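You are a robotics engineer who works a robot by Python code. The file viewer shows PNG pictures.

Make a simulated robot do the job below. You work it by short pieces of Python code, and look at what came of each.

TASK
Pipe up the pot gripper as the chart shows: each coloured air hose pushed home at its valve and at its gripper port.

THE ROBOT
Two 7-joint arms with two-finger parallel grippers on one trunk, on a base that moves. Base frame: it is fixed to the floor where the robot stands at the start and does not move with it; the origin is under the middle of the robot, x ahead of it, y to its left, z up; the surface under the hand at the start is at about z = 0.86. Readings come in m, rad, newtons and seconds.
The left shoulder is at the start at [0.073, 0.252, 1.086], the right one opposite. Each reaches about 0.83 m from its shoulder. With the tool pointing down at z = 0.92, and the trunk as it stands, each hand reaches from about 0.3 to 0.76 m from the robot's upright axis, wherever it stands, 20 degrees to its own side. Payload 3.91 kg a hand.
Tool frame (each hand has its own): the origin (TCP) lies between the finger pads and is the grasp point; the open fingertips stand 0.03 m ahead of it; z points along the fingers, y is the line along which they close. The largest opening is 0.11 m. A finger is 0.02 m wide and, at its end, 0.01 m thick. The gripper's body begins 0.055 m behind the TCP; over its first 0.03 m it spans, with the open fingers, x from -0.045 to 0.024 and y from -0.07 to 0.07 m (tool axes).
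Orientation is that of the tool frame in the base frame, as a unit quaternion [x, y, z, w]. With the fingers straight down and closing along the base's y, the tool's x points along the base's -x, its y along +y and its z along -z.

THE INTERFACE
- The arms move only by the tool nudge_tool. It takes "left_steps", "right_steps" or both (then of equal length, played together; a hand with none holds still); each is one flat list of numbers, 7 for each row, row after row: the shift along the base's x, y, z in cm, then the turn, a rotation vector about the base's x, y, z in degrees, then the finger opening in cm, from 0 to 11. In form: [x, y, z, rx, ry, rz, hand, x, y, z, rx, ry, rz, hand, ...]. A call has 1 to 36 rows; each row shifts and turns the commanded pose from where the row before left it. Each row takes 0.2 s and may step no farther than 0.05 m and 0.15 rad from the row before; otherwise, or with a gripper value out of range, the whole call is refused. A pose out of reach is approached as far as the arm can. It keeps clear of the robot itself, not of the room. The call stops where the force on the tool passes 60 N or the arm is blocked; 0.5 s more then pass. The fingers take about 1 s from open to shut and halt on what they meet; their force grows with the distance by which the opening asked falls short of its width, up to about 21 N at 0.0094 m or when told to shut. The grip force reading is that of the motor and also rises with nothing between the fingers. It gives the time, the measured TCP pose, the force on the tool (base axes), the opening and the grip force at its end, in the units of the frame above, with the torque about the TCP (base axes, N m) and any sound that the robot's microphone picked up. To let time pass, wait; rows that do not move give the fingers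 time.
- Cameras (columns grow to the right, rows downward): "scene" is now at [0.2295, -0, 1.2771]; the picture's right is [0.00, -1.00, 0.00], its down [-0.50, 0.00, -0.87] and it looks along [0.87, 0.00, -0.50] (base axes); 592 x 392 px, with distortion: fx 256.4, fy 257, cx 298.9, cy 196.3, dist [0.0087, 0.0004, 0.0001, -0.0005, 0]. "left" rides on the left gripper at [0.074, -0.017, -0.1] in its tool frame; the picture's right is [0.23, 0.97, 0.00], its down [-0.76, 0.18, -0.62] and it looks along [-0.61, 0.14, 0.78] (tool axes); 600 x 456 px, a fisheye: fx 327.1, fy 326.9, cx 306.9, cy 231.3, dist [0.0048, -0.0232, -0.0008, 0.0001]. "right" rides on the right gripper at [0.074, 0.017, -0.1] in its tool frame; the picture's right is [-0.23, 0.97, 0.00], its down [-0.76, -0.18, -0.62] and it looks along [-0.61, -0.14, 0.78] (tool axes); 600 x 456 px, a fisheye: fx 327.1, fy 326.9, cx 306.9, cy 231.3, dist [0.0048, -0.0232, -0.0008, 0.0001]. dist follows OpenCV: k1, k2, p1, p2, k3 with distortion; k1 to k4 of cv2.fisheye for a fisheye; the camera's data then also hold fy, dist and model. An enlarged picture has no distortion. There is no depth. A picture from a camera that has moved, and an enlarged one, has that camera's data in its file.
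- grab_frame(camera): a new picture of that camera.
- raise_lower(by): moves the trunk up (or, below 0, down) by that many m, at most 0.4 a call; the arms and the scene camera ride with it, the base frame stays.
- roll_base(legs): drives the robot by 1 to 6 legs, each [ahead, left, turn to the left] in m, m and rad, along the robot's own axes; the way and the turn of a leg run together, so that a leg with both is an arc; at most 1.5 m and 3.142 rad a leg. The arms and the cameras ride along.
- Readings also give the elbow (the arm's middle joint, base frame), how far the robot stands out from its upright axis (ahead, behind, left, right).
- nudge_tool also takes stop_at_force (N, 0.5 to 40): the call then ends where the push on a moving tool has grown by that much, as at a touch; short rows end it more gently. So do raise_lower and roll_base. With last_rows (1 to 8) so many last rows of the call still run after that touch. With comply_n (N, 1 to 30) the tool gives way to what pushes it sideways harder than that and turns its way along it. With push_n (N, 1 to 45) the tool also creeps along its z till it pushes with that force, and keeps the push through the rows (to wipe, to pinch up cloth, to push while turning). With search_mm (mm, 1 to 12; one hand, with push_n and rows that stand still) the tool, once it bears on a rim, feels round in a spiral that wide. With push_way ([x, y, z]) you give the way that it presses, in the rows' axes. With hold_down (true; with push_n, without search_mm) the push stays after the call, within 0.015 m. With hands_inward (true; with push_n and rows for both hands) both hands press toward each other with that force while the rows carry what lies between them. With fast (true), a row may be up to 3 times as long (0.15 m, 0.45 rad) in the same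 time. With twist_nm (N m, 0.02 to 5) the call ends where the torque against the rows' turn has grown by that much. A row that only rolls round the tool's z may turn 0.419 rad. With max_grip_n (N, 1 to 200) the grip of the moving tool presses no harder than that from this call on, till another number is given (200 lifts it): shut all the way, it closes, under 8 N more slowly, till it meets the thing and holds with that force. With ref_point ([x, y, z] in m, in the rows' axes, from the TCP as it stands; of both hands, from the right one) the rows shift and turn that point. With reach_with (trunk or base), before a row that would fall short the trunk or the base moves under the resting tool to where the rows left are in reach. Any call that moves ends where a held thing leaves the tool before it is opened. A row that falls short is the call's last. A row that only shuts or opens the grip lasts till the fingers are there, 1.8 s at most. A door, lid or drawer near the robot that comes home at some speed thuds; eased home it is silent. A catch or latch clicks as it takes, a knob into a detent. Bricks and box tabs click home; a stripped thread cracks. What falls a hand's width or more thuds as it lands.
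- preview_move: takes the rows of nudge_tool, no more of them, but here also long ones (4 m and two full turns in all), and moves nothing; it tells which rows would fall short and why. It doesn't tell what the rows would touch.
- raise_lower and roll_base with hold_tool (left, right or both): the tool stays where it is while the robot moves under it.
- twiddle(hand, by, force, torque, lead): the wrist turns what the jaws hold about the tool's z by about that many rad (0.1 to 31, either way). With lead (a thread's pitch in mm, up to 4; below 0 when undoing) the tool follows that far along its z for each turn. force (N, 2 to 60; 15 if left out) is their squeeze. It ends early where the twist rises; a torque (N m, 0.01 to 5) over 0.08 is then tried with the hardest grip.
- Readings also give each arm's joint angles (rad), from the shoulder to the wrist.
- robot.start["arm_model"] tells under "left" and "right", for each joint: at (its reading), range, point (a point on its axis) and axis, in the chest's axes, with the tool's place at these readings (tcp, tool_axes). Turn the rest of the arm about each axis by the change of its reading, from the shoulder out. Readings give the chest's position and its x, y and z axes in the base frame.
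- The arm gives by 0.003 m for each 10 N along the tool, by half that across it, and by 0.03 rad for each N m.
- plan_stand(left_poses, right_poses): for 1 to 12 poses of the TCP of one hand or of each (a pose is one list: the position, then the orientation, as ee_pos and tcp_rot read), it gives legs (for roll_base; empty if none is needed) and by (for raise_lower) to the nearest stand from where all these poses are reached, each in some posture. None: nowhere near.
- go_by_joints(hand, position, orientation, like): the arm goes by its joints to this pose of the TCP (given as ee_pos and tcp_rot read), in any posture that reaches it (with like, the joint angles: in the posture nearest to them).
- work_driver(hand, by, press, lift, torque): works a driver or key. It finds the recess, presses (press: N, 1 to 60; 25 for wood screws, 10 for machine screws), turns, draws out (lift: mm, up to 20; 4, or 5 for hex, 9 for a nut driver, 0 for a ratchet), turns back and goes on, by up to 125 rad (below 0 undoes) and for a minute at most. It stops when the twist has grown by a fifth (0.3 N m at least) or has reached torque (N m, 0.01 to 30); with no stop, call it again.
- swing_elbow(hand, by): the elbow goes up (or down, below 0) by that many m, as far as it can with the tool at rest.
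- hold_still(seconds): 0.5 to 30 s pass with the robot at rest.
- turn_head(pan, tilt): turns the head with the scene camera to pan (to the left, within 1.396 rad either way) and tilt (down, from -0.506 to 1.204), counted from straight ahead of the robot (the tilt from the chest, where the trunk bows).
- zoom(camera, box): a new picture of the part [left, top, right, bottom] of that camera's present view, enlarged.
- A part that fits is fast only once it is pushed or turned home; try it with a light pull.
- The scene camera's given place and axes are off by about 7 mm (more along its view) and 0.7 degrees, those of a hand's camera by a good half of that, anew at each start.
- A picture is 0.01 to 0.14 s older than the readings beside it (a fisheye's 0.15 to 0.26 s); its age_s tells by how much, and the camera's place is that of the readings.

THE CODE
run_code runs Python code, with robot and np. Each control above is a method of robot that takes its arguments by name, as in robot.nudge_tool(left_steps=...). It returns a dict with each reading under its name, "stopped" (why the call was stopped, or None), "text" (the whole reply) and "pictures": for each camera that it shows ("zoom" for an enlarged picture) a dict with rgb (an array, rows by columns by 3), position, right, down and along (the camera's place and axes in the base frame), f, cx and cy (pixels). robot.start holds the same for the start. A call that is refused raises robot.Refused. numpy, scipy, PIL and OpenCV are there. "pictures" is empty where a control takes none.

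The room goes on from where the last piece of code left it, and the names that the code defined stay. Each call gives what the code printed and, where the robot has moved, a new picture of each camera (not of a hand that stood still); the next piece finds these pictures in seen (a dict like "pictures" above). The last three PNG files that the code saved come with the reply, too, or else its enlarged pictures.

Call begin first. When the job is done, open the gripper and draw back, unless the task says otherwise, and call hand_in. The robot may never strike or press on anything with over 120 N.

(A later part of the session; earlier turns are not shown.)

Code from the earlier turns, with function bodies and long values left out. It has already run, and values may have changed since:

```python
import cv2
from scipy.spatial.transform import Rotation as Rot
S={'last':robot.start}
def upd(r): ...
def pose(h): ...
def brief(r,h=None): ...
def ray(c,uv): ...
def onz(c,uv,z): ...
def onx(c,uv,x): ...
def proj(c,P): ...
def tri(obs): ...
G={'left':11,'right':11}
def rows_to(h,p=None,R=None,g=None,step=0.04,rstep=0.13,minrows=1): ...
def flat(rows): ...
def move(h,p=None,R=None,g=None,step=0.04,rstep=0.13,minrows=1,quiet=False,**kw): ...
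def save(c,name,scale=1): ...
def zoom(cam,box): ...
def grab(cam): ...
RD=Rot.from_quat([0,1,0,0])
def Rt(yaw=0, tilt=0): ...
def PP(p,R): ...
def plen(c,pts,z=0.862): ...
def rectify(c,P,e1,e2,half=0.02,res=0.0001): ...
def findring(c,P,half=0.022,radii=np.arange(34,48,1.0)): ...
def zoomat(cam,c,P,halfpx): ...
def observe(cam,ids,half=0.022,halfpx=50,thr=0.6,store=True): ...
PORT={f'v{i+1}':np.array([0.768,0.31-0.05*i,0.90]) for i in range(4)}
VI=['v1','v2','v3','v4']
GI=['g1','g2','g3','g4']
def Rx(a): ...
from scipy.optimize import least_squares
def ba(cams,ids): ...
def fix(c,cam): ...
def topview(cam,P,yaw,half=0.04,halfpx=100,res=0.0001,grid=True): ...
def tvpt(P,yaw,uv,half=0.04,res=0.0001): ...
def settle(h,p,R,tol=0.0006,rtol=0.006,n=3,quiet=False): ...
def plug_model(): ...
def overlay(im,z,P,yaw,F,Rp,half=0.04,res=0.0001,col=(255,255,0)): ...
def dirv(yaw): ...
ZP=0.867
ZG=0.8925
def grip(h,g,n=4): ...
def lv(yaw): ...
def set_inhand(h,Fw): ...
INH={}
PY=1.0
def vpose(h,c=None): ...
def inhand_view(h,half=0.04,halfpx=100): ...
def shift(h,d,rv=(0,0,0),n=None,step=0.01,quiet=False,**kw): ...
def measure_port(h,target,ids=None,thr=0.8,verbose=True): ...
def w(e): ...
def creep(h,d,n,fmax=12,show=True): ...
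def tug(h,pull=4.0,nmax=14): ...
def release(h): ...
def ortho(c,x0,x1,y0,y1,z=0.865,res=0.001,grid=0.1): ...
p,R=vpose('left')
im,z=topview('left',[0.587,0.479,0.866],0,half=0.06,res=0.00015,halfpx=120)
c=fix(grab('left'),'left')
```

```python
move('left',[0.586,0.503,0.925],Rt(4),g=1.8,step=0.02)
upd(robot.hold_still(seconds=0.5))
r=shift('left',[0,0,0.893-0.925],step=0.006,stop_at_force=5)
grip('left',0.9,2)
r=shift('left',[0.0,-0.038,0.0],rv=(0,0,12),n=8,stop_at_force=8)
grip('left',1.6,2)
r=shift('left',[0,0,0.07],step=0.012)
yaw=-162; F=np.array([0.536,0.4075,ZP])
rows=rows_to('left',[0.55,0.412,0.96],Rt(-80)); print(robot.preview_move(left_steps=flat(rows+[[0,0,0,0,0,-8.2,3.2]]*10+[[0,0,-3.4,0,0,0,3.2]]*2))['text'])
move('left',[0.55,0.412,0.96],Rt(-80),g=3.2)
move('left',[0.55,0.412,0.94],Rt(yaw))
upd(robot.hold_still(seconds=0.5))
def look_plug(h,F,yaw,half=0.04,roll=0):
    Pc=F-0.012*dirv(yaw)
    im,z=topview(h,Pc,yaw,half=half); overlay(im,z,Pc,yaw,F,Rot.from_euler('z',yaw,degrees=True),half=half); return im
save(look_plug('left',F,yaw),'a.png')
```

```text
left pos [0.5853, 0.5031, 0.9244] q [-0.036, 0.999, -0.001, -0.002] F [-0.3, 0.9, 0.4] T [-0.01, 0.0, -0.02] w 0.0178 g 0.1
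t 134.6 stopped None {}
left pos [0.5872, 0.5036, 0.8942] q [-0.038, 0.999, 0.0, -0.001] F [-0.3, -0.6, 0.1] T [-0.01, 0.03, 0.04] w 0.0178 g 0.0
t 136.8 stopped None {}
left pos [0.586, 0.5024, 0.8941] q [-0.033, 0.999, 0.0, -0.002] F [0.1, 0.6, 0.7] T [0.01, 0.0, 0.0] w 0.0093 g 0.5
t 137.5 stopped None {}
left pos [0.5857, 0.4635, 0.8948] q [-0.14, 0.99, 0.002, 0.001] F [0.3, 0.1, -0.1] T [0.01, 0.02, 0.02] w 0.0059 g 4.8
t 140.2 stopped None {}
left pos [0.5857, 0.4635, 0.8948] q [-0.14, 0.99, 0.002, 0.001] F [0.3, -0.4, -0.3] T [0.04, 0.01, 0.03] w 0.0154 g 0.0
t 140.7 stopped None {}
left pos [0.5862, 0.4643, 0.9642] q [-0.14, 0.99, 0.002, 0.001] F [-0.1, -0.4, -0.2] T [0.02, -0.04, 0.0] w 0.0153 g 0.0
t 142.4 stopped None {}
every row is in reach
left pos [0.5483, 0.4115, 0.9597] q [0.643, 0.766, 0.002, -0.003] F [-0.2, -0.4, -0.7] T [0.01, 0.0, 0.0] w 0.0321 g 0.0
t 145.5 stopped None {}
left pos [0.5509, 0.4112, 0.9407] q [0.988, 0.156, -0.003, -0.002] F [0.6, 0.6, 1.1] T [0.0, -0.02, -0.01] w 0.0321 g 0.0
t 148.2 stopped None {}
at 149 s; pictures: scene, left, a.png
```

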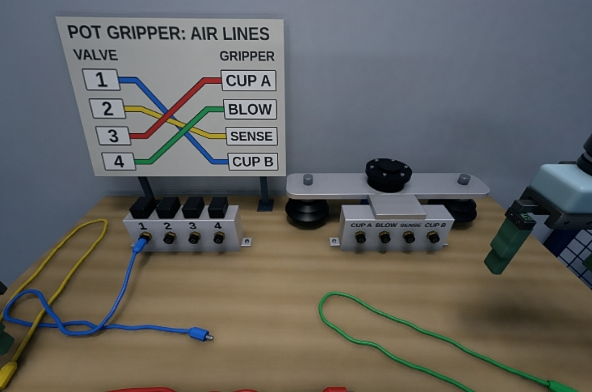

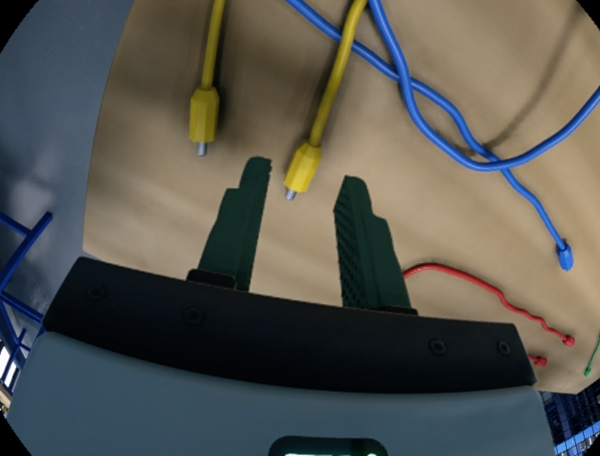

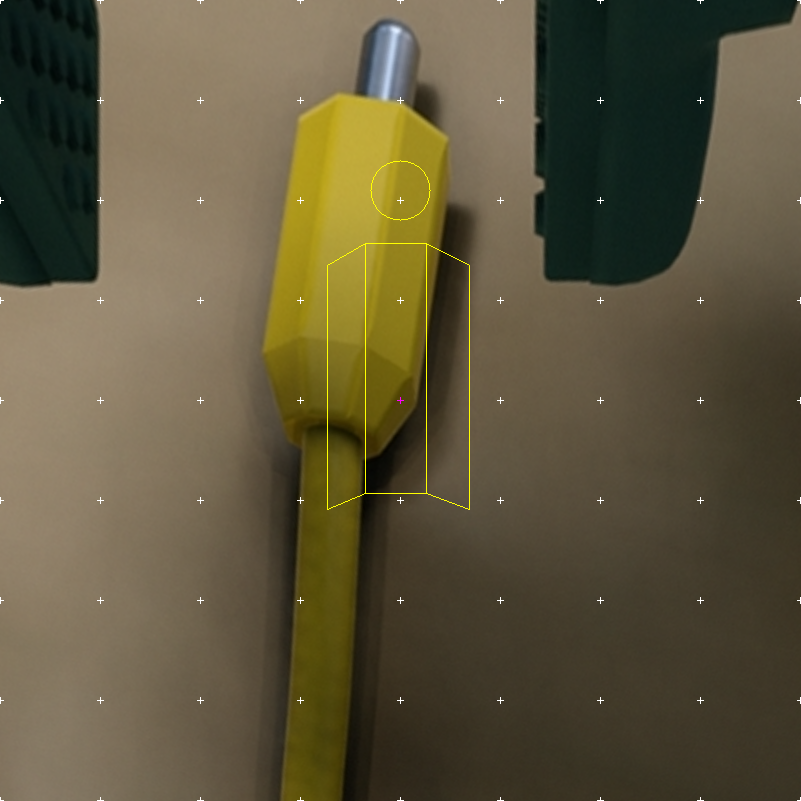

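```python
def adj(F,yaw,du,dv,dyaw):
    # du,dv: picture offset (px, right/down) of the real plug's front from the overlay's
    return F-lv(yaw)*du*1e-4-dirv(yaw)*dv*1e-4, yaw+dyaw
BIAS={'left':0.0013,'right':0.0}
def above(h,F,yaw,dz=0.022,g=3.2):
    gp=F-0.0137*dirv(yaw)-BIAS[h]*lv(yaw); gp[2]=ZG
    move(h,gp+[0,0,dz],Rt(yaw),g=g,step=0.02,minrows=2,quiet=True)
    upd(robot.hold_still(seconds=0.6))
    p,R=vpose(h); p2,R2=pose(h)
    e=gp+[0,0,dz]-(p+p2)/2
    print('above err mm',(e*1e3).round(1),'rot',np.degrees((Rt(yaw)*R.inv()).as_rotvec()).round(1))
    return gp
F,yaw=adj(F,yaw,-25,-146,-8.6)
gp=above('left',F,yaw)
save(look_plug('left',F,yaw),'a.png')
```

```text
above err mm [-1.1  0.1 -0.2] rot [ 0.2 -0.  -0. ]
at 150 s; pictures: scene, left, a.png
```

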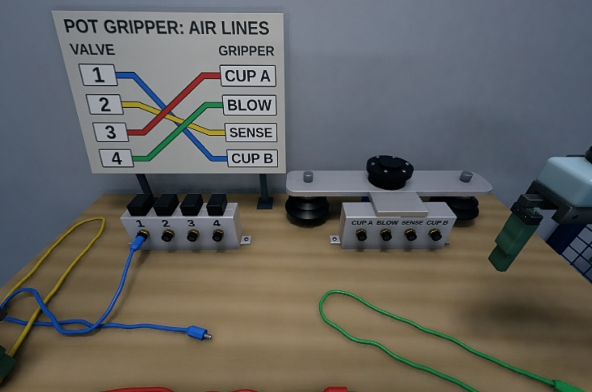

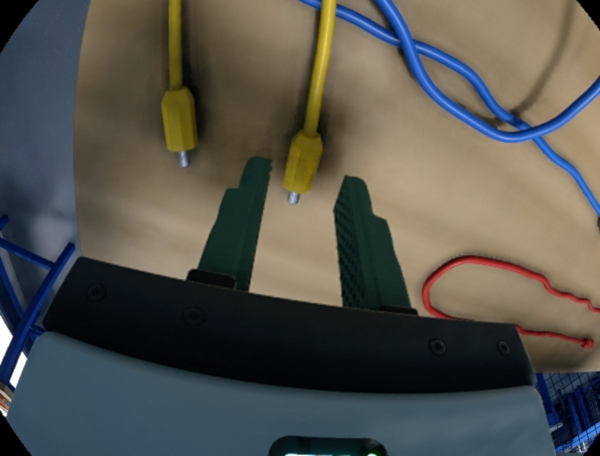

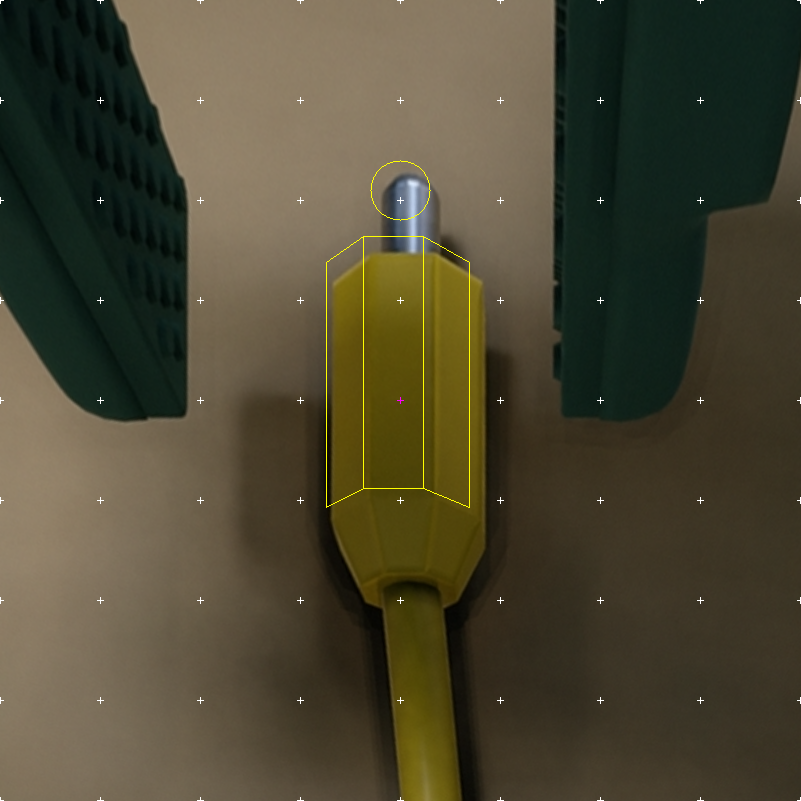

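```python
def descend_grip(h,F,yaw,g=None):
    gp=F-0.0137*dirv(yaw)-BIAS[h]*lv(yaw); gp[2]=ZG
    p,R=vpose(h); p2,R2=pose(h)
    d=gp-p; d[2]=ZG-(p[2]+p2[2])/2
    rv=np.degrees((Rt(yaw)*R.inv()).as_rotvec()); rv[:2]*=0.5
    shift(h,[d[0],d[1],0],rv,n=2,quiet=True)
    r=shift(h,[0,0,d[2]],step=0.005,stop_at_force=5)
    zs=[]
    for k in range(1):
        upd(robot.hold_still(seconds=0.5)); zs+= [vpose(h)[0][2],pose(h)[0][2]]
    grip(h,1.8,2); zs+= [vpose(h)[0][2],pose(h)[0][2]]
    grip(h,0,4); zs+= [vpose(h)[0][2],pose(h)[0][2]]
    print('z reads',np.round(zs,4))
    INH[h]=np.array([-0.0137,BIAS[h],np.mean(zs)-ZP]); print(INH[h])
F,yaw=adj(F,yaw,9,17,0)
descend_grip('left',F,yaw)
shift('left',[0,0,0.03],step=0.008)
upd(robot.hold_still(seconds=0.5))
im,z=inhand_view('left'); save(im,'a.png')
```

```text
left pos [0.536, 0.4076, 0.8912] q [0.997, 0.083, 0.0, 0.001] F [0.4, 1.0, -0.3] T [-0.03, 0.02, -0.02] w 0.0321 g 0.1
t 152.1 stopped None {}
left pos [0.5359, 0.4077, 0.8914] q [0.997, 0.083, 0.0, 0.001] F [0.8, -0.3, -0.3] T [0.03, -0.01, 0.01] w 0.0175 g 0.1
t 153.4 stopped None {}
left pos [0.5359, 0.4077, 0.8914] q [0.997, 0.083, 0.0, 0.001] F [0.3, -1.0, 0.1] T [-0.04, -0.02, 0.04] w 0.0138 g 21.7
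t 154.6 stopped None {}
z reads [0.8926 0.8914 0.8926 0.8914 0.8926 0.8914]
[-0.0137      0.0013      0.02501281]
left pos [0.5376, 0.4081, 0.9239] q [0.997, 0.083, 0.0, 0.001] F [-0.7, 0.1, 0.2] T [0.01, 0.02, -0.02] w 0.0138 g 20.5
t 155.8 stopped None {}
at 156 s; pictures: scene, left, a.png
```

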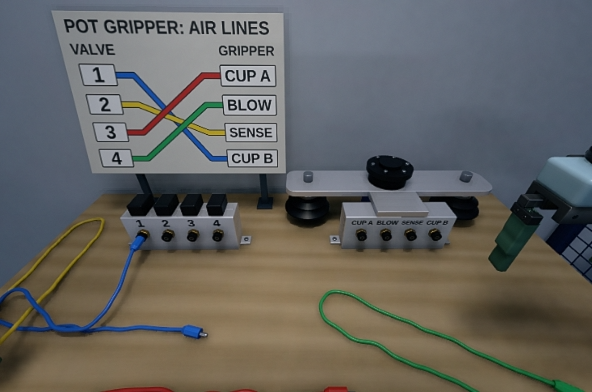

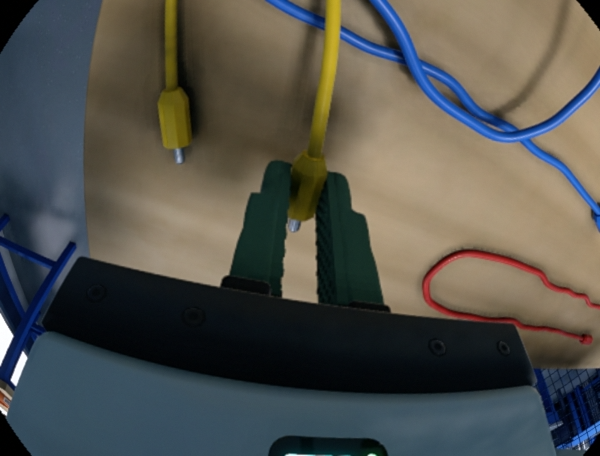

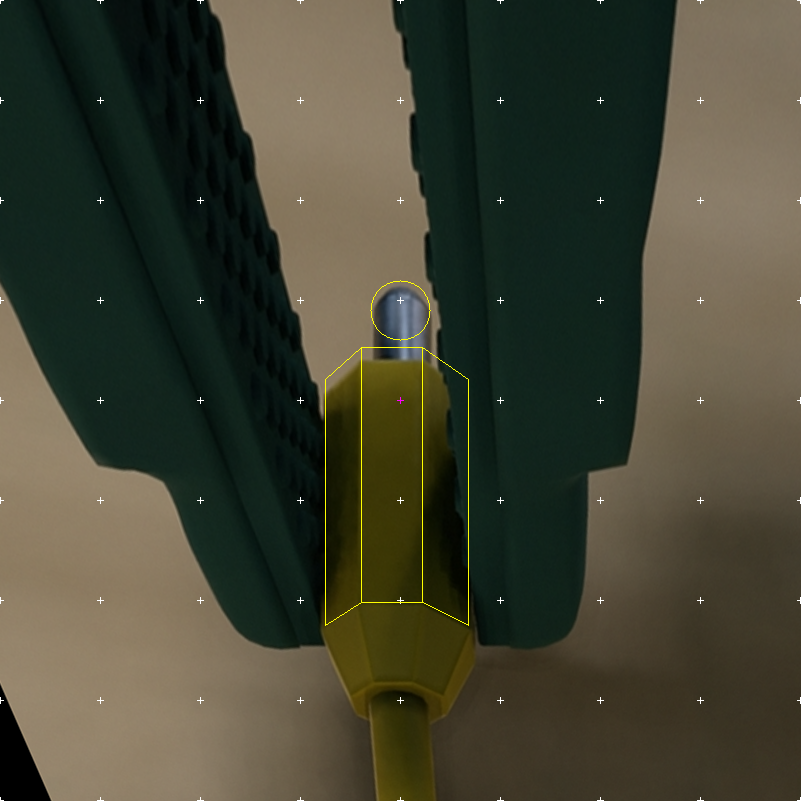

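```python
INH['left']=np.array([-0.0126,0.0012,0.025])
PITCH={'left':-2.5,'right':0.0}  # plug nose-up angle in the hand
def plugR(h,R): return R*RD.inv()*Rot.from_euler('y',-PITCH[h],degrees=True)
def inhand_view(h,half=0.04,halfpx=100):
    p,R=vpose(h); Fw=p+R.apply(INH[h]); f=-R.apply([1,0,0]); yw=np.degrees(np.arctan2(f[1],f[0]))
    im,z=topview(h,Fw,yw,half=half,halfpx=halfpx); overlay(im,z,Fw,yw,Fw,plugR(h,R),half=half); return im,z
move('left',[0.53,0.37,0.955],Rt(-125),step=0.012,rstep=0.1,stop_at_force=8)
move('left',[0.565,0.30,0.96],Rt(-70),step=0.012,rstep=0.1,stop_at_force=8)
r=upd(robot.turn_head(pan=0.55,tilt=0.8))
im,z=inhand_view('left'); save(im,'a.png')
```

```text
left pos [0.5289, 0.3673, 0.9559] q [0.887, 0.463, -0.002, -0.001] F [0.4, -0.7, -1.4] T [0.01, 0.01, -0.02] w 0.0138 g 21.0
t 158.9 stopped None {}
left pos [0.5649, 0.3027, 0.9571] q [0.575, 0.818, -0.001, 0.0] F [0.2, 0.7, -0.3] T [-0.05, -0.03, -0.05] w 0.0138 g 20.6
t 162.2 stopped None {}
at 164 s; pictures: scene, left, a.png
```

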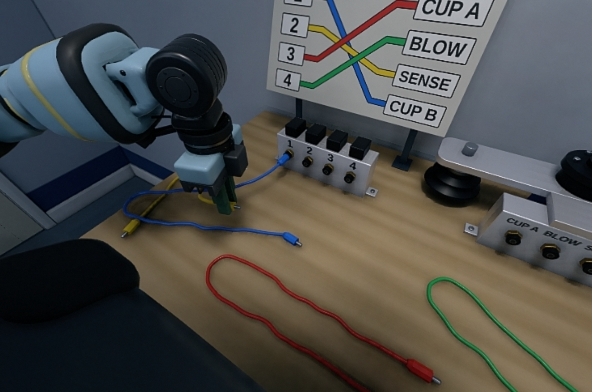

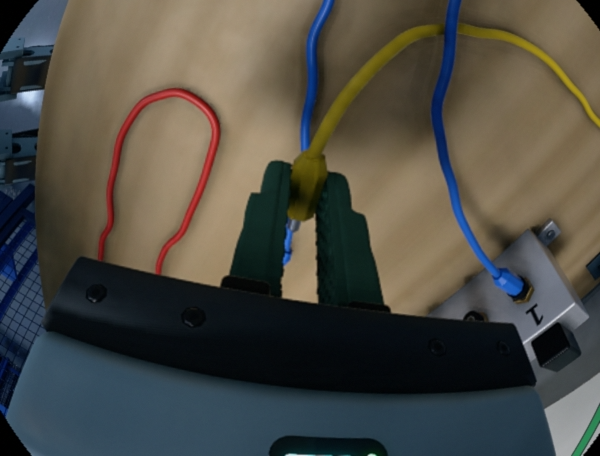

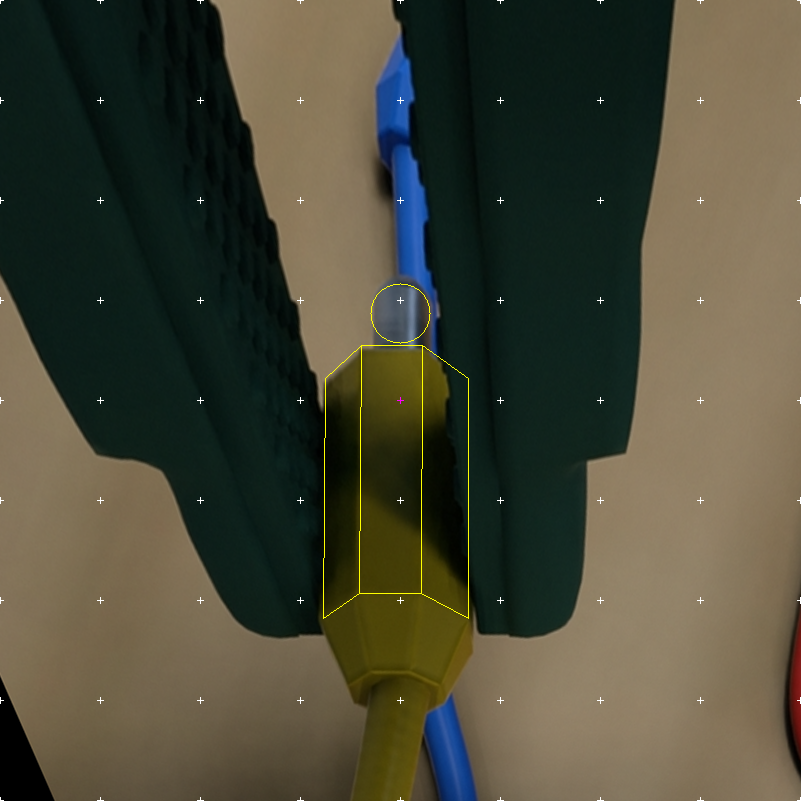

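```python
def measure_port(h,target,ids=None,thr=0.8,verbose=True):
    ids=ids or (VI if target[0]=='v' else GI)
    ids=[i for i in ids if i not in DONE]
    c0=grab(h); c=fix(c0,h); obs=[]; ims=[]
    for i in ids:
        u=proj(c,PORT[i])
        if not(15<u[0]<585 and 15<u[1]<440): continue
        z=fix(zoomat(h,c,PORT[i],50),h)
        Q,mx,Rr,im=findring(z,PORT[i],0.014,radii=[38,39,40])
        ims.append(im)
        if verbose: print(i,((Q-PORT[i])*1e3).round(1),round(mx,2),Rr,end=' | ')
        if mx>(0.42 if i==target else thr): obs.append((i,Q))
    o=c['position']
    def res(x):
        out=[]
        for i,Q in obs:
            d=(Q-o)/np.linalg.norm(Q-o)
            P=PORT[target]+x[:3]+Rot.from_rotvec(x[3:]).apply(PORT[i]-PORT[target])
            out+=list(np.cross(P-o,d)/0.00015)
        return np.array(out+list((x[:3]-PB[h])/0.001)+list(x[3:]/0.004))
    x=least_squares(res,np.zeros(6)).x
    p,R=vpose(h,c0); Fw=p+R.apply(INH[h]); Rp=plugR(h,R); tip=Fw+0.0125*Rp.apply([1,0,0])
    e=PORT[target]+x[:3]-tip
    e2=np.array([e@dirv(PY),e@lv(PY),e[2]])
    rv=np.degrees((Rot.from_euler('z',PY,degrees=True)*Rp.inv()).as_rotvec())
    if verbose: print('\nport corr mm',(x[:3]*1e3).round(1),np.degrees(x[3:]).round(2),' tip->port (along,left,up) mm',(e2*1e3).round(1),'rot err',rv.round(2),'vpose',p.round(4))
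    return e2,rv,(np.hstack(ims) if ims else None)
DONE={'v1'}; PB={'left':np.array([0.0003,0.0012,-0.0005]),'right':np.zeros(3)}
def prepose(h,target,gap):
    R=Rt(PY,-PITCH[h]); Fw=PORT[target]+PB[h]-(gap+0.0125)*dirv(PY)
    return Fw-R.apply(INH[h]),R
move('left',[0.63,0.255,0.955],Rt(-25),step=0.012,rstep=0.1,stop_at_force=8)
p,R=prepose('left','v2',0.02)
move('left',p,R,step=0.012,rstep=0.1,stop_at_force=8)
upd(robot.hold_still(seconds=0.8))
e,rv,im=measure_port('left','v2')
im,z=inhand_view('left'); save(im,'a.png')
```

```text
left pos [0.6318, 0.2534, 0.9548] q [0.215, 0.977, 0.001, -0.002] F [-0.3, 0.7, -0.4] T [0.02, -0.02, -0.04] w 0.0138 g 21.2
t 167.3 stopped None {}
left pos [0.7129, 0.2613, 0.9364] q [-0.008, 1.0, -0.001, 0.024] F [0.3, 0.5, -0.2] T [0.02, 0.0, 0.0] w 0.0139 g 20.4
t 171.3 stopped None {}
v2 [ 0.   2.2 -0.8] 0.47 38 | v3 [ 0.   2.6 -0.3] 0.94 38 | v4 [0.  2.9 0.1] 0.95 38 | 
port corr mm [ 0.5  2.3 -1.2] [-0.21 -0.    0.21]  tip->port (along,left,up) mm [21.9 -0.1 -3.7] rot err [0.14 0.25 0.16] vpose [0.7123 0.2621 0.9378]
at 173 s; pictures: scene, left, a.png
```

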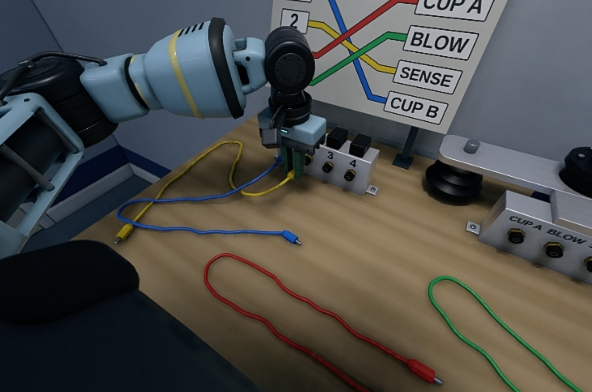

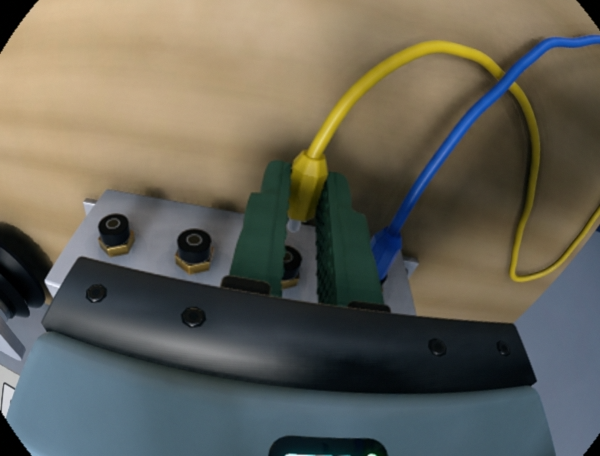

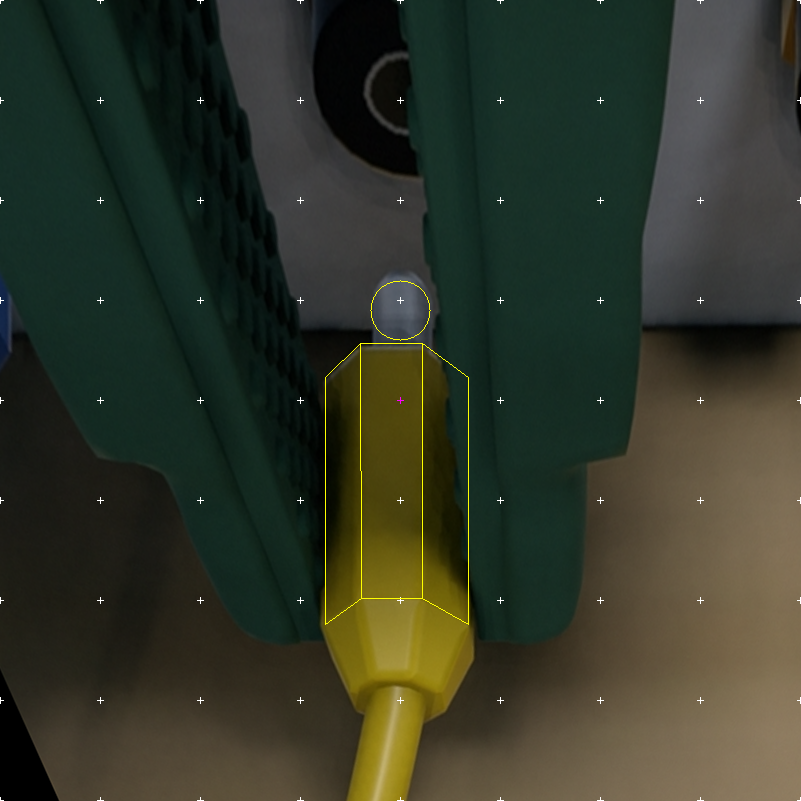

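```python
def approach(h,target,e,gaps=(0.013,0.008,0.003)):
    est=np.array(e); n=1
    for gap in gaps:
        d=est-[gap,0,0]
        shift(h,w(d),step=0.004,quiet=True,stop_at_force=5); est=est-d
        upd(robot.hold_still(seconds=0.7))
        e,rv,im=measure_port(h,target)
        n+=1; est=est+(e-est)*0.55
    d=est*[0,1,1]; shift(h,w(d),n=1,quiet=True)
    print('final est',(est*1e3).round(1),'F',S['last'][h+'_wrist_force'])
    upd(robot.hold_still(seconds=0.5))
approach('left','v2',e)
im,z=inhand_view('left',half=0.03,halfpx=70); save(im,'a.png')
```

```text
v2 [ 0.   1.3 -2.3] 0.49 38 | v3 [ 0.   1.4 -1.9] 0.94 38 | v4 [ 0.   1.3 -1.6] 0.95 38 | 
port corr mm [-0.3  1.3 -1.9] [-0.16 -0.    0.14]  tip->port (along,left,up) mm [12.6  1.   0.5] rot err [0.15 0.14 0.2 ] vpose [0.721  0.2602 0.933 ]
v2 [0.  0.9 0. ] 0.45 38 | v3 [0.  1.4 0.3] 0.94 38 | v4 [0.  1.6 0.7] 0.95 38 | 
port corr mm [ 0.6  1.1 -0.6] [-0.2  -0.    0.12]  tip->port (along,left,up) mm [9.  0.4 0. ] rot err [0.11 0.13 0.23] vpose [0.7254 0.2607 0.9348]
v2 [ 0.   0.6 -1.6] 0.15 38 | v3 [ 0.   1.  -1.2] 0.93 38 | v4 [ 0.   1.3 -0.9] 0.95 38 | 
port corr mm [ 0.1  1.  -1.3] [-0.01 -0.    0.1 ]  tip->port (along,left,up) mm [2.2 0.7 1.2] rot err [0.17 0.09 0.24] vpose [0.7317 0.2605 0.9329]
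final est [2.6 0.4 0.7] F [0.0, -0.2, 0.0]
at 182 s; pictures: scene, left, a.png
```

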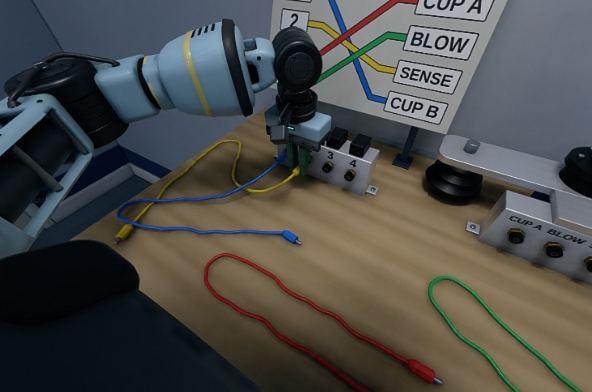

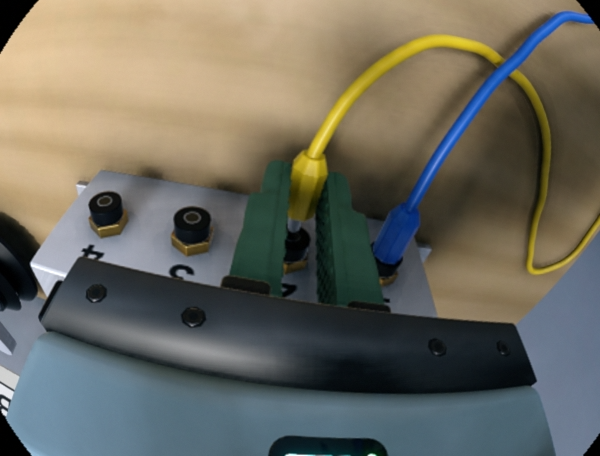

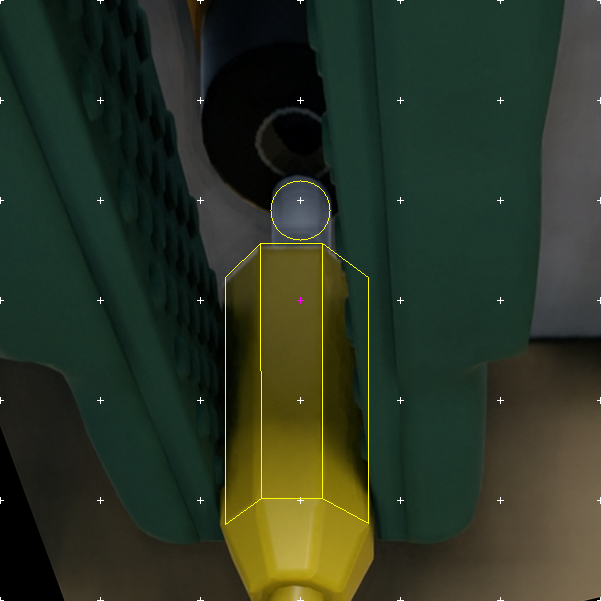

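```python
def insert(h,fend=17,nmax=26,gap=0.003):
    snapped=False; trav=0; lat=np.zeros(3)
    for k in range(nmax):
        st=0.0015 if trav<0.012 else 0.0012
        d=w(np.array([st,0,0]))+lat; trav+=st
        r=upd(robot.nudge_tool(**{h+'_steps':flat([list(d*100)+[0,0,0,G[h]]]+[[0,0,0,0,0,0,G[h]]]*3)}))
        p,R=vpose(h); Fz=np.array(r[h+'_wrist_force'])
        extra=[l for l in r['text'].split('\n') if any(s in l.lower() for s in ('heard','stopp','slip','slid'))]
        print(k,round(trav*1e3,1),'vp',(p*1e3).round(1),'F',Fz,'T',r[h+'_ft_torque'],r[h+'_grip_width'],extra)
        if any('snap' in x or 'click' in x for x in extra): snapped=True
        lat=np.array([0,Fz[1] if abs(Fz[1])>1.5 else 0,Fz[2] if abs(Fz[2])>1.5 else 0])*0.00008
        if r['stopped']: break
        if trav<gap+0.006 and -Fz[0]>6: print('early resistance'); break
        if snapped and -Fz[0]>fend-2: break
        if -Fz[0]>fend+3: break
    return snapped
shift('left',w(np.array([0,0.0003,0])),n=1,quiet=True)
ok=insert('left'); print(ok)
e,rv,im=measure_port('left','v2')
im,z=inhand_view('left',half=0.03,halfpx=70); save(im,'a.png')
```

```text
0 1.5 vp [733.6 261.8 934.4] F [ 0.9 -0.2  0.1] T [0.01, 0.0, -0.05] 0.0138 []
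1 3.0 vp [735.8 260.6 934.8] F [ 0.5 -0.4  0. ] T [0.04, -0.03, 0.0] 0.0138 []
2 4.5 vp [736.2 261.  935.1] F [-1.8 -0.5  2.3] T [-0.03, -0.03, 0.0] 0.0138 []
3 6.0 vp [737.6 261.  934.7] F [-1.9  0.2  2.2] T [0.03, -0.01, -0.04] 0.0138 []
4 7.5 vp [738.3 260.3 935.8] F [-3.2  0.4  1.3] T [0.01, 0.05, 0.02] 0.0138 []
5 9.0 vp [740.1 260.8 934.6] F [-2.8 -1.2  0.7] T [0.02, 0.05, 0.01] 0.0138 []
6 10.5 vp [740.8 262.3 934.9] F [-4.3 -0.7  0.5] T [-0.02, 0.04, 0.0] 0.0138 []
7 12.0 vp [741.9 261.3 934.8] F [-7.5  1.3  3.8] T [0.03, 0.1, -0.01] 0.0138 []
8 13.5 vp [741.5 261.8 934.8] F [-8.9  0.6  0.8] T [0.0, 0.17, 0.01] 0.0138 []
9 14.7 vp [741.8 263.2 935.4] F [-10.   -0.9   0.6] T [-0.04, 0.21, -0.03] 0.0138 []
10 15.9 vp [743.7 261.7 934.4] F [-11.4   1.9   3.6] T [0.04, 0.23, -0.02] 0.0138 []
11 17.1 vp [744.7 260.9 933.9] F [-9.5  0.   1.4] T [0.0, 0.21, -0.03] 0.0138 []
12 18.3 vp [746.9 261.7 935.3] F [-9.   0.4  1.5] T [0.01, 0.18, 0.0] 0.0138 ['heard: snap']
13 19.5 vp [747.4 261.3 935.2] F [-12.8   0.7   0.9] T [0.0, 0.3, 0.03] 0.0138 []
14 20.7 vp [748.6 261.7 934.3] F [-14.3  -0.7   0.9] T [-0.04, 0.36, 0.05] 0.0138 []
15 21.9 vp [746.6 261.4 935.7] F [-16.5   0.    1.7] T [-0.04, 0.45, 0.04] 0.0138 []
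True
v2 [0.  1.8 0.6] 0.26 38 | v3 [ 0.   1.5 -0.9] 0.94 38 | v4 [ 0.   1.5 -0.5] 0.95 38 | 
port corr mm [-0.2  1.6 -0.6] [-0.09 -0.    0.07]  tip->port (along,left,up) mm [-12.4   0.4  -0.4] rot err [ 0.01 -1.2   0.18] vpose [0.7466 0.2614 0.9357]
at 197 s; pictures: scene, left, a.png
```

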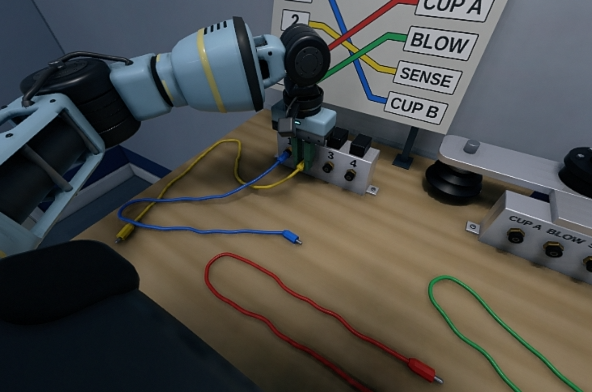

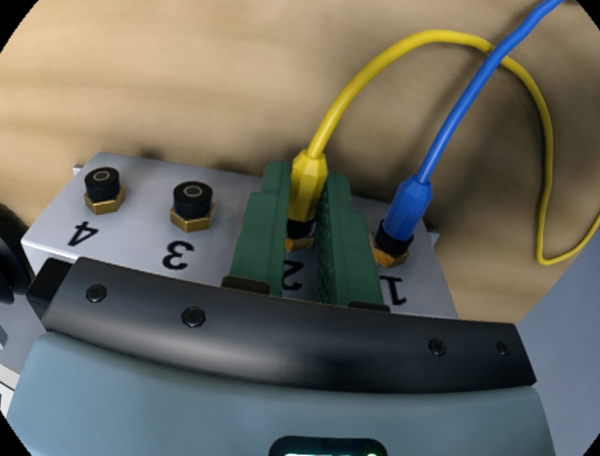

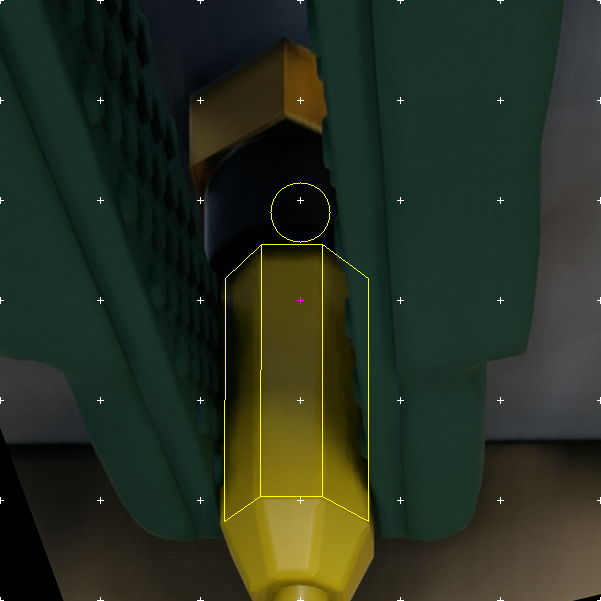

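```python
tug('left',pull=3.5)
e,rv,im=measure_port('left','v2')
DONE.add('v2')
release('left')
move('left',[0.62,0.40,1.06],Rt(0),g=11)
r=upd(robot.turn_head(pan=0.2,tilt=0.8))
c=fix(grab('left'),'left'); save(ortho(c,0.45,0.90,0.05,0.60,res=0.0007,grid=0.05),'a.png')
save(ortho(grab('scene'),0.40,0.90,-0.45,0.60,res=0.001,grid=0.1),'b.png')
```

```text
0 vp [747.5 262.  934.5] F [-12.4, 0.5, 0.9] []
1 vp [746.8 261.8 935.4] F [-8.6, 0.4, 1.4] []
2 vp [746.5 261.9 935.4] F [-5.7, 0.0, 0.2] []
3 vp [746.9 262.  934.7] F [3.1, 0.5, -0.2] []
4 vp [747.2 262.  935.3] F [5.9, -0.2, -0.8] []
v2 [0.  2.2 2.6] 0.26 38 | v3 [0.  2.6 1. ] 0.92 38 | v4 [0.  3.4 1.3] 0.94 38 | 
port corr mm [ 1.1  2.2 -0.5] [-0.05 -0.    0.13]  tip->port (along,left,up) mm [-12.5   0.4  -0.6] rot err [0.04 0.5  0.13] vpose [0.7472 0.262  0.9353]
left pos [0.7458, 0.2622, 0.9348] q [-0.005, 1.0, -0.001, 0.023] F [-1.6, -1.5, 0.6] T [-0.04, 0.03, -0.05] w 0.0138 g 21.4
t 202.0 stopped None {}
left pos [0.7472, 0.2616, 0.9353] q [-0.005, 1.0, -0.001, 0.023] F [-0.3, 0.2, 1.2] T [0.0, -0.01, 0.03] w 0.0277 g 0.1
t 203.0 stopped None {}
left pos [0.7385, 0.2625, 0.984] q [-0.005, 1.0, 0.0, 0.023] F [-1.1, 0.3, 0.2] T [-0.01, 0.03, 0.0] w 0.0277 g 0.0
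t 204.8 stopped None {}
left pos [0.6183, 0.3988, 1.0617] q [0.0, 1.0, 0.002, 0.002] F [0.6, 0.5, 0.2] T [-0.01, 0.01, 0.01] w 0.1098 g 0.1
t 206.2 stopped None {}
at 207 s; pictures: scene, left, a.png, b.png
```

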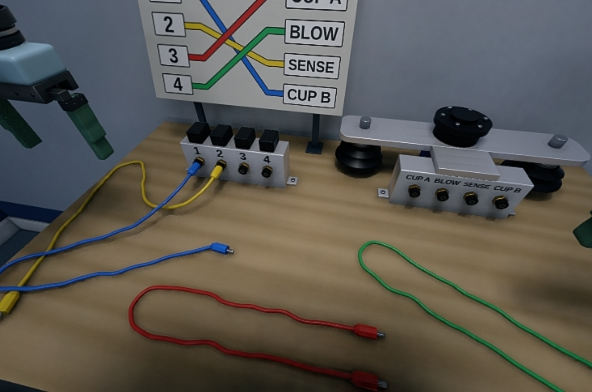

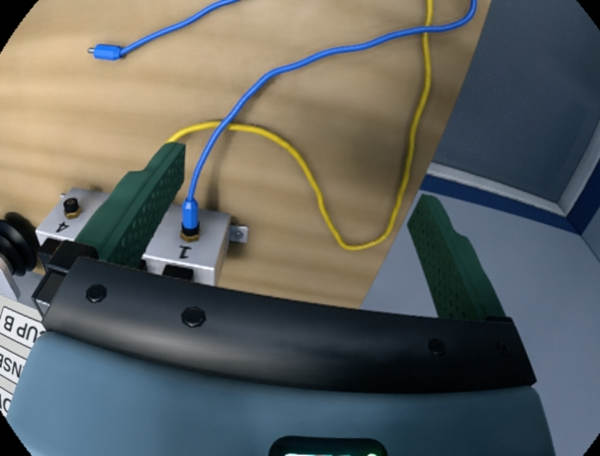

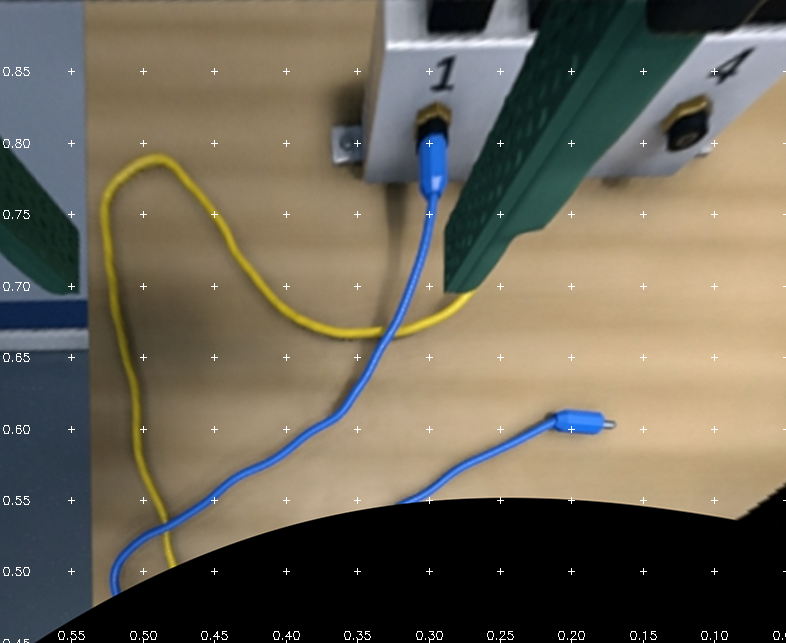

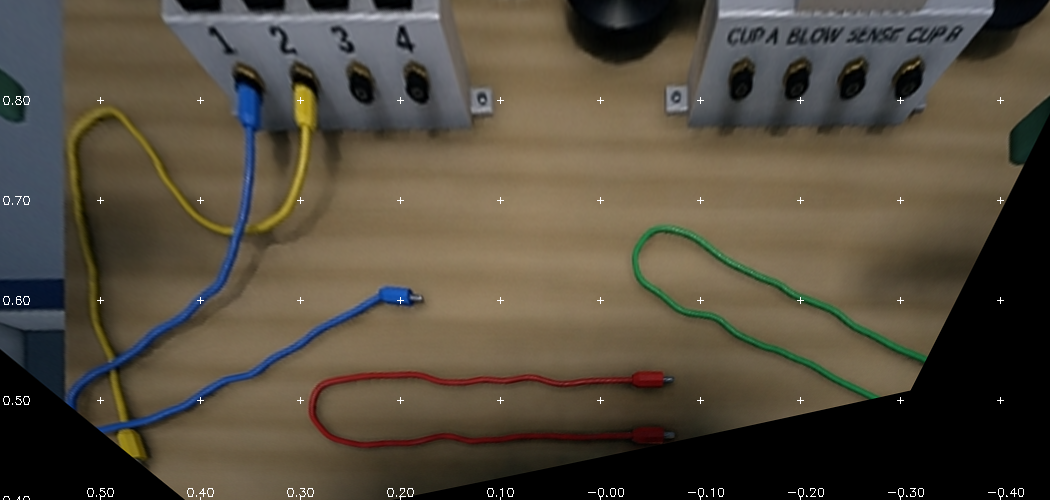

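```python
move('left',[0.50,0.50,1.06],Rt(0),g=6)
upd(robot.hold_still(seconds=0.5))
c=fix(grab('left'),'left'); z=fix(zoomat('left',c,[0.50,0.48,0.865],90),'left'); save(ortho(z,0.40,0.62,0.35,0.57,res=0.0003,grid=0.05),'b.png')
yaw=-91; F=np.array([0.604,0.179,ZP])
rows=rows_to('right',[0.604,0.193,0.94],Rt(yaw)); t=robot.preview_move(right_steps=flat(rows+[[0,0,-2.5,0,0,0,3.2]]*2))['text']; print(t)
if 'short' not in t:
    move('right',[0.604,0.193,0.95],Rt(yaw),g=3.2)
    upd(robot.hold_still(seconds=0.6))
    save(look_plug('right',F,yaw),'a.png')
```

```text
left pos [0.5347, 0.4712, 1.0571] q [-0.001, 1.0, 0.002, -0.002] F [0.6, -0.3, -0.2] T [-0.02, -0.03, -0.02] w 0.0595 g 0.0
t 208.8 stopped None {}
right hand would fall short: row 13 (row 13: the arm would meet the robot's body; short by 0.038 m and 0.122 rad; no clear posture reaches the last pose from here; it does with the base 0.071 m ahead and 0.071 to the left; it does with the tool turned by [0.192, 0.175, 0.0] rad about the base axes; with reach_with the robot looks for a place from which the rows are in reach)
at 209 s; pictures: scene, left, b.png
```

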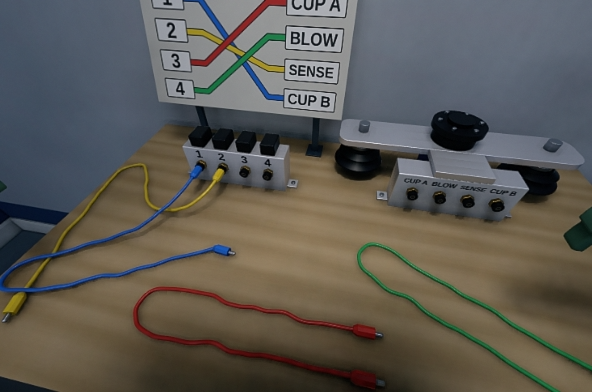

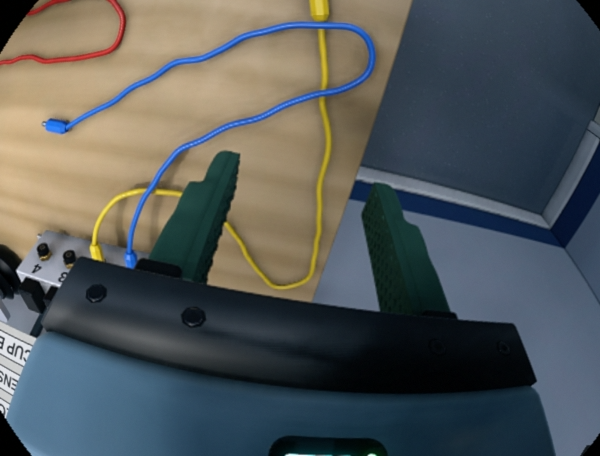

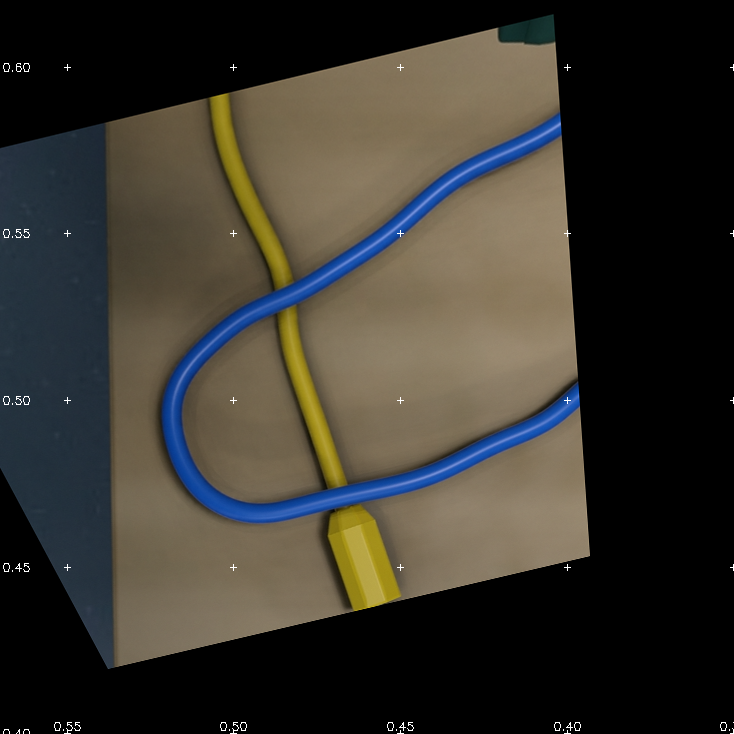

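```python
print(robot.plan_stand(right_poses=[PP([0.604,0.193,0.892],Rt(-91)),PP([0.604,0.193,0.95],Rt(-91)),PP([0.765,-0.276,0.935],Rt(1))])['text'])
print(S['last']['robot x, y, heading'],S['last']['stands out'],S['last']['chest position'],S['last']['trunk travel left (down, up)'])
```

```text
legs: [[0.0, 0.0, 0.262]]
by: 0.0
[0.1732, 0.0019, 0.006] [0.481, 0.305, 0.648, 0.6] [0.227, 0.0002, 1.1014] [-0.356, 0.159]
at 209 s; pictures: scene
```

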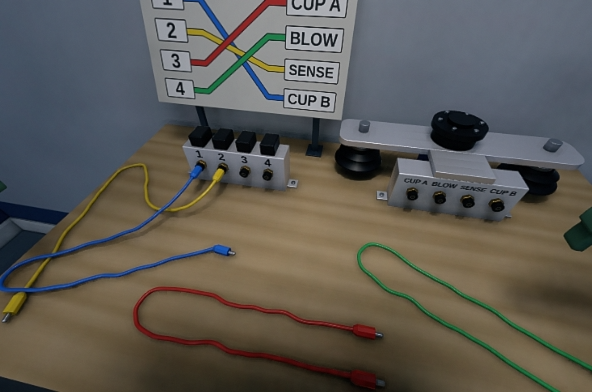

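```python
r=upd(robot.roll_base(legs=[[0.0,0.12,0]],stop_at_force=15)); print(r['robot x, y, heading'],r['stopped']); brief(r)
upd(robot.turn_head(pan=0.0,tilt=0.8))
rows=rows_to('right',[0.604,0.193,0.94],Rt(yaw))
t=robot.preview_move(right_steps=flat(rows+[[0,0,-2.5,0,0,0,3.2]]*2+[[0,0,5,0,0,0,3.2]]+[[16.1/12,-46.9/12,0,0,0,92/12,3.2]]*12))['text']; print(t)
if 'short' not in t:
    move('right',[0.604,0.193,0.95],Rt(yaw),g=3.2)
    upd(robot.hold_still(seconds=0.6))
    save(look_plug('right',F,yaw),'a.png')
```

```text
[0.1739, 0.1214, 0.004] None
left pos [0.5323, 0.5926, 1.058] q [-0.002, 1.0, 0.002, -0.002] F [-0.1, 0.7, -0.8] T [-0.02, -0.01, 0.02] w 0.0595 g 0.0
right pos [0.602, -0.1783, 1.0592] q [-0.002, 1.0, 0.0, -0.001] F [-0.1, -0.1, -0.9] T [0.0, 0.01, -0.01] w 0.1102 g 0.0
t 212.2 stopped None {}
every row is in reach
right pos [0.6047, 0.1917, 0.9507] q [0.712, 0.702, -0.001, 0.001] F [-0.7, -0.4, -0.6] T [0.02, 0.01, 0.02] w 0.0321 g 0.0
t 216.9 stopped None {}
at 218 s; pictures: scene, right, left, a.png
```

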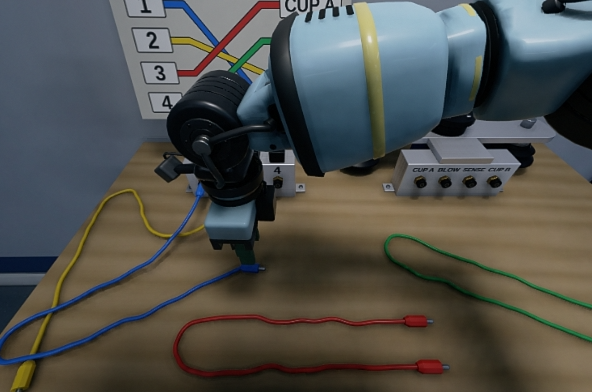

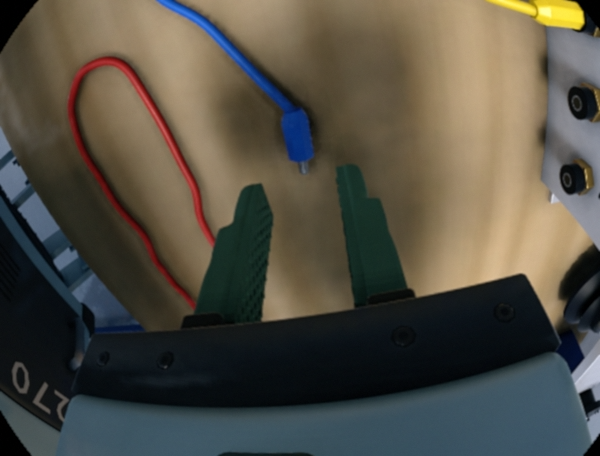

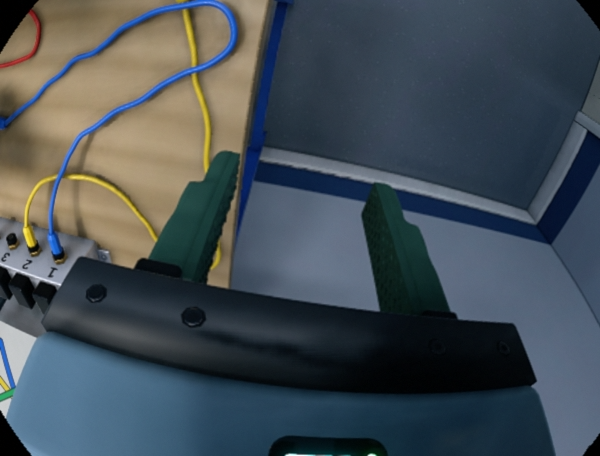

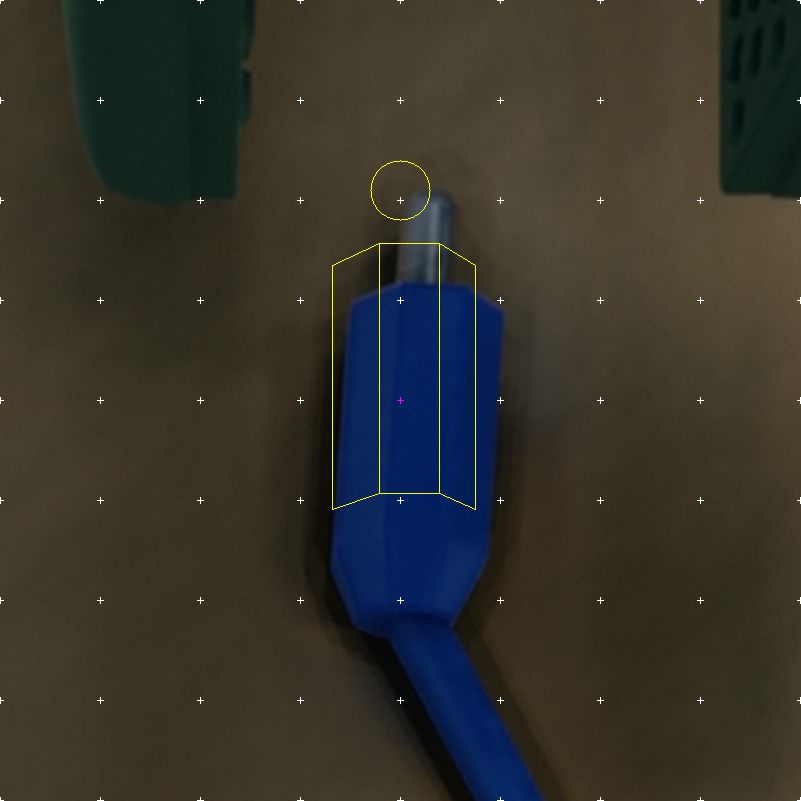

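```python
F,yaw=adj(F,yaw,24,42,-4.0)
gp=above('right',F,yaw)
save(look_plug('right',F,yaw),'a.png')
p,R=vpose('right'); z=fix(zoom('right',[230,110,400,280]),'right')
im=rectify(z,p+R.apply([0,0,0.029]),-lv(yaw),-dirv(yaw),0.03); cv2.drawMarker(im,(300,300),(255,0,255),cv2.MARKER_CROSS,600,1); save(im,'b.png')
```

```text
above err mm [ 0.3 -1.3  1.1] rot [-0.3 -0.1 -0.2]
at 219 s; pictures: scene, right, a.png, b.png
```

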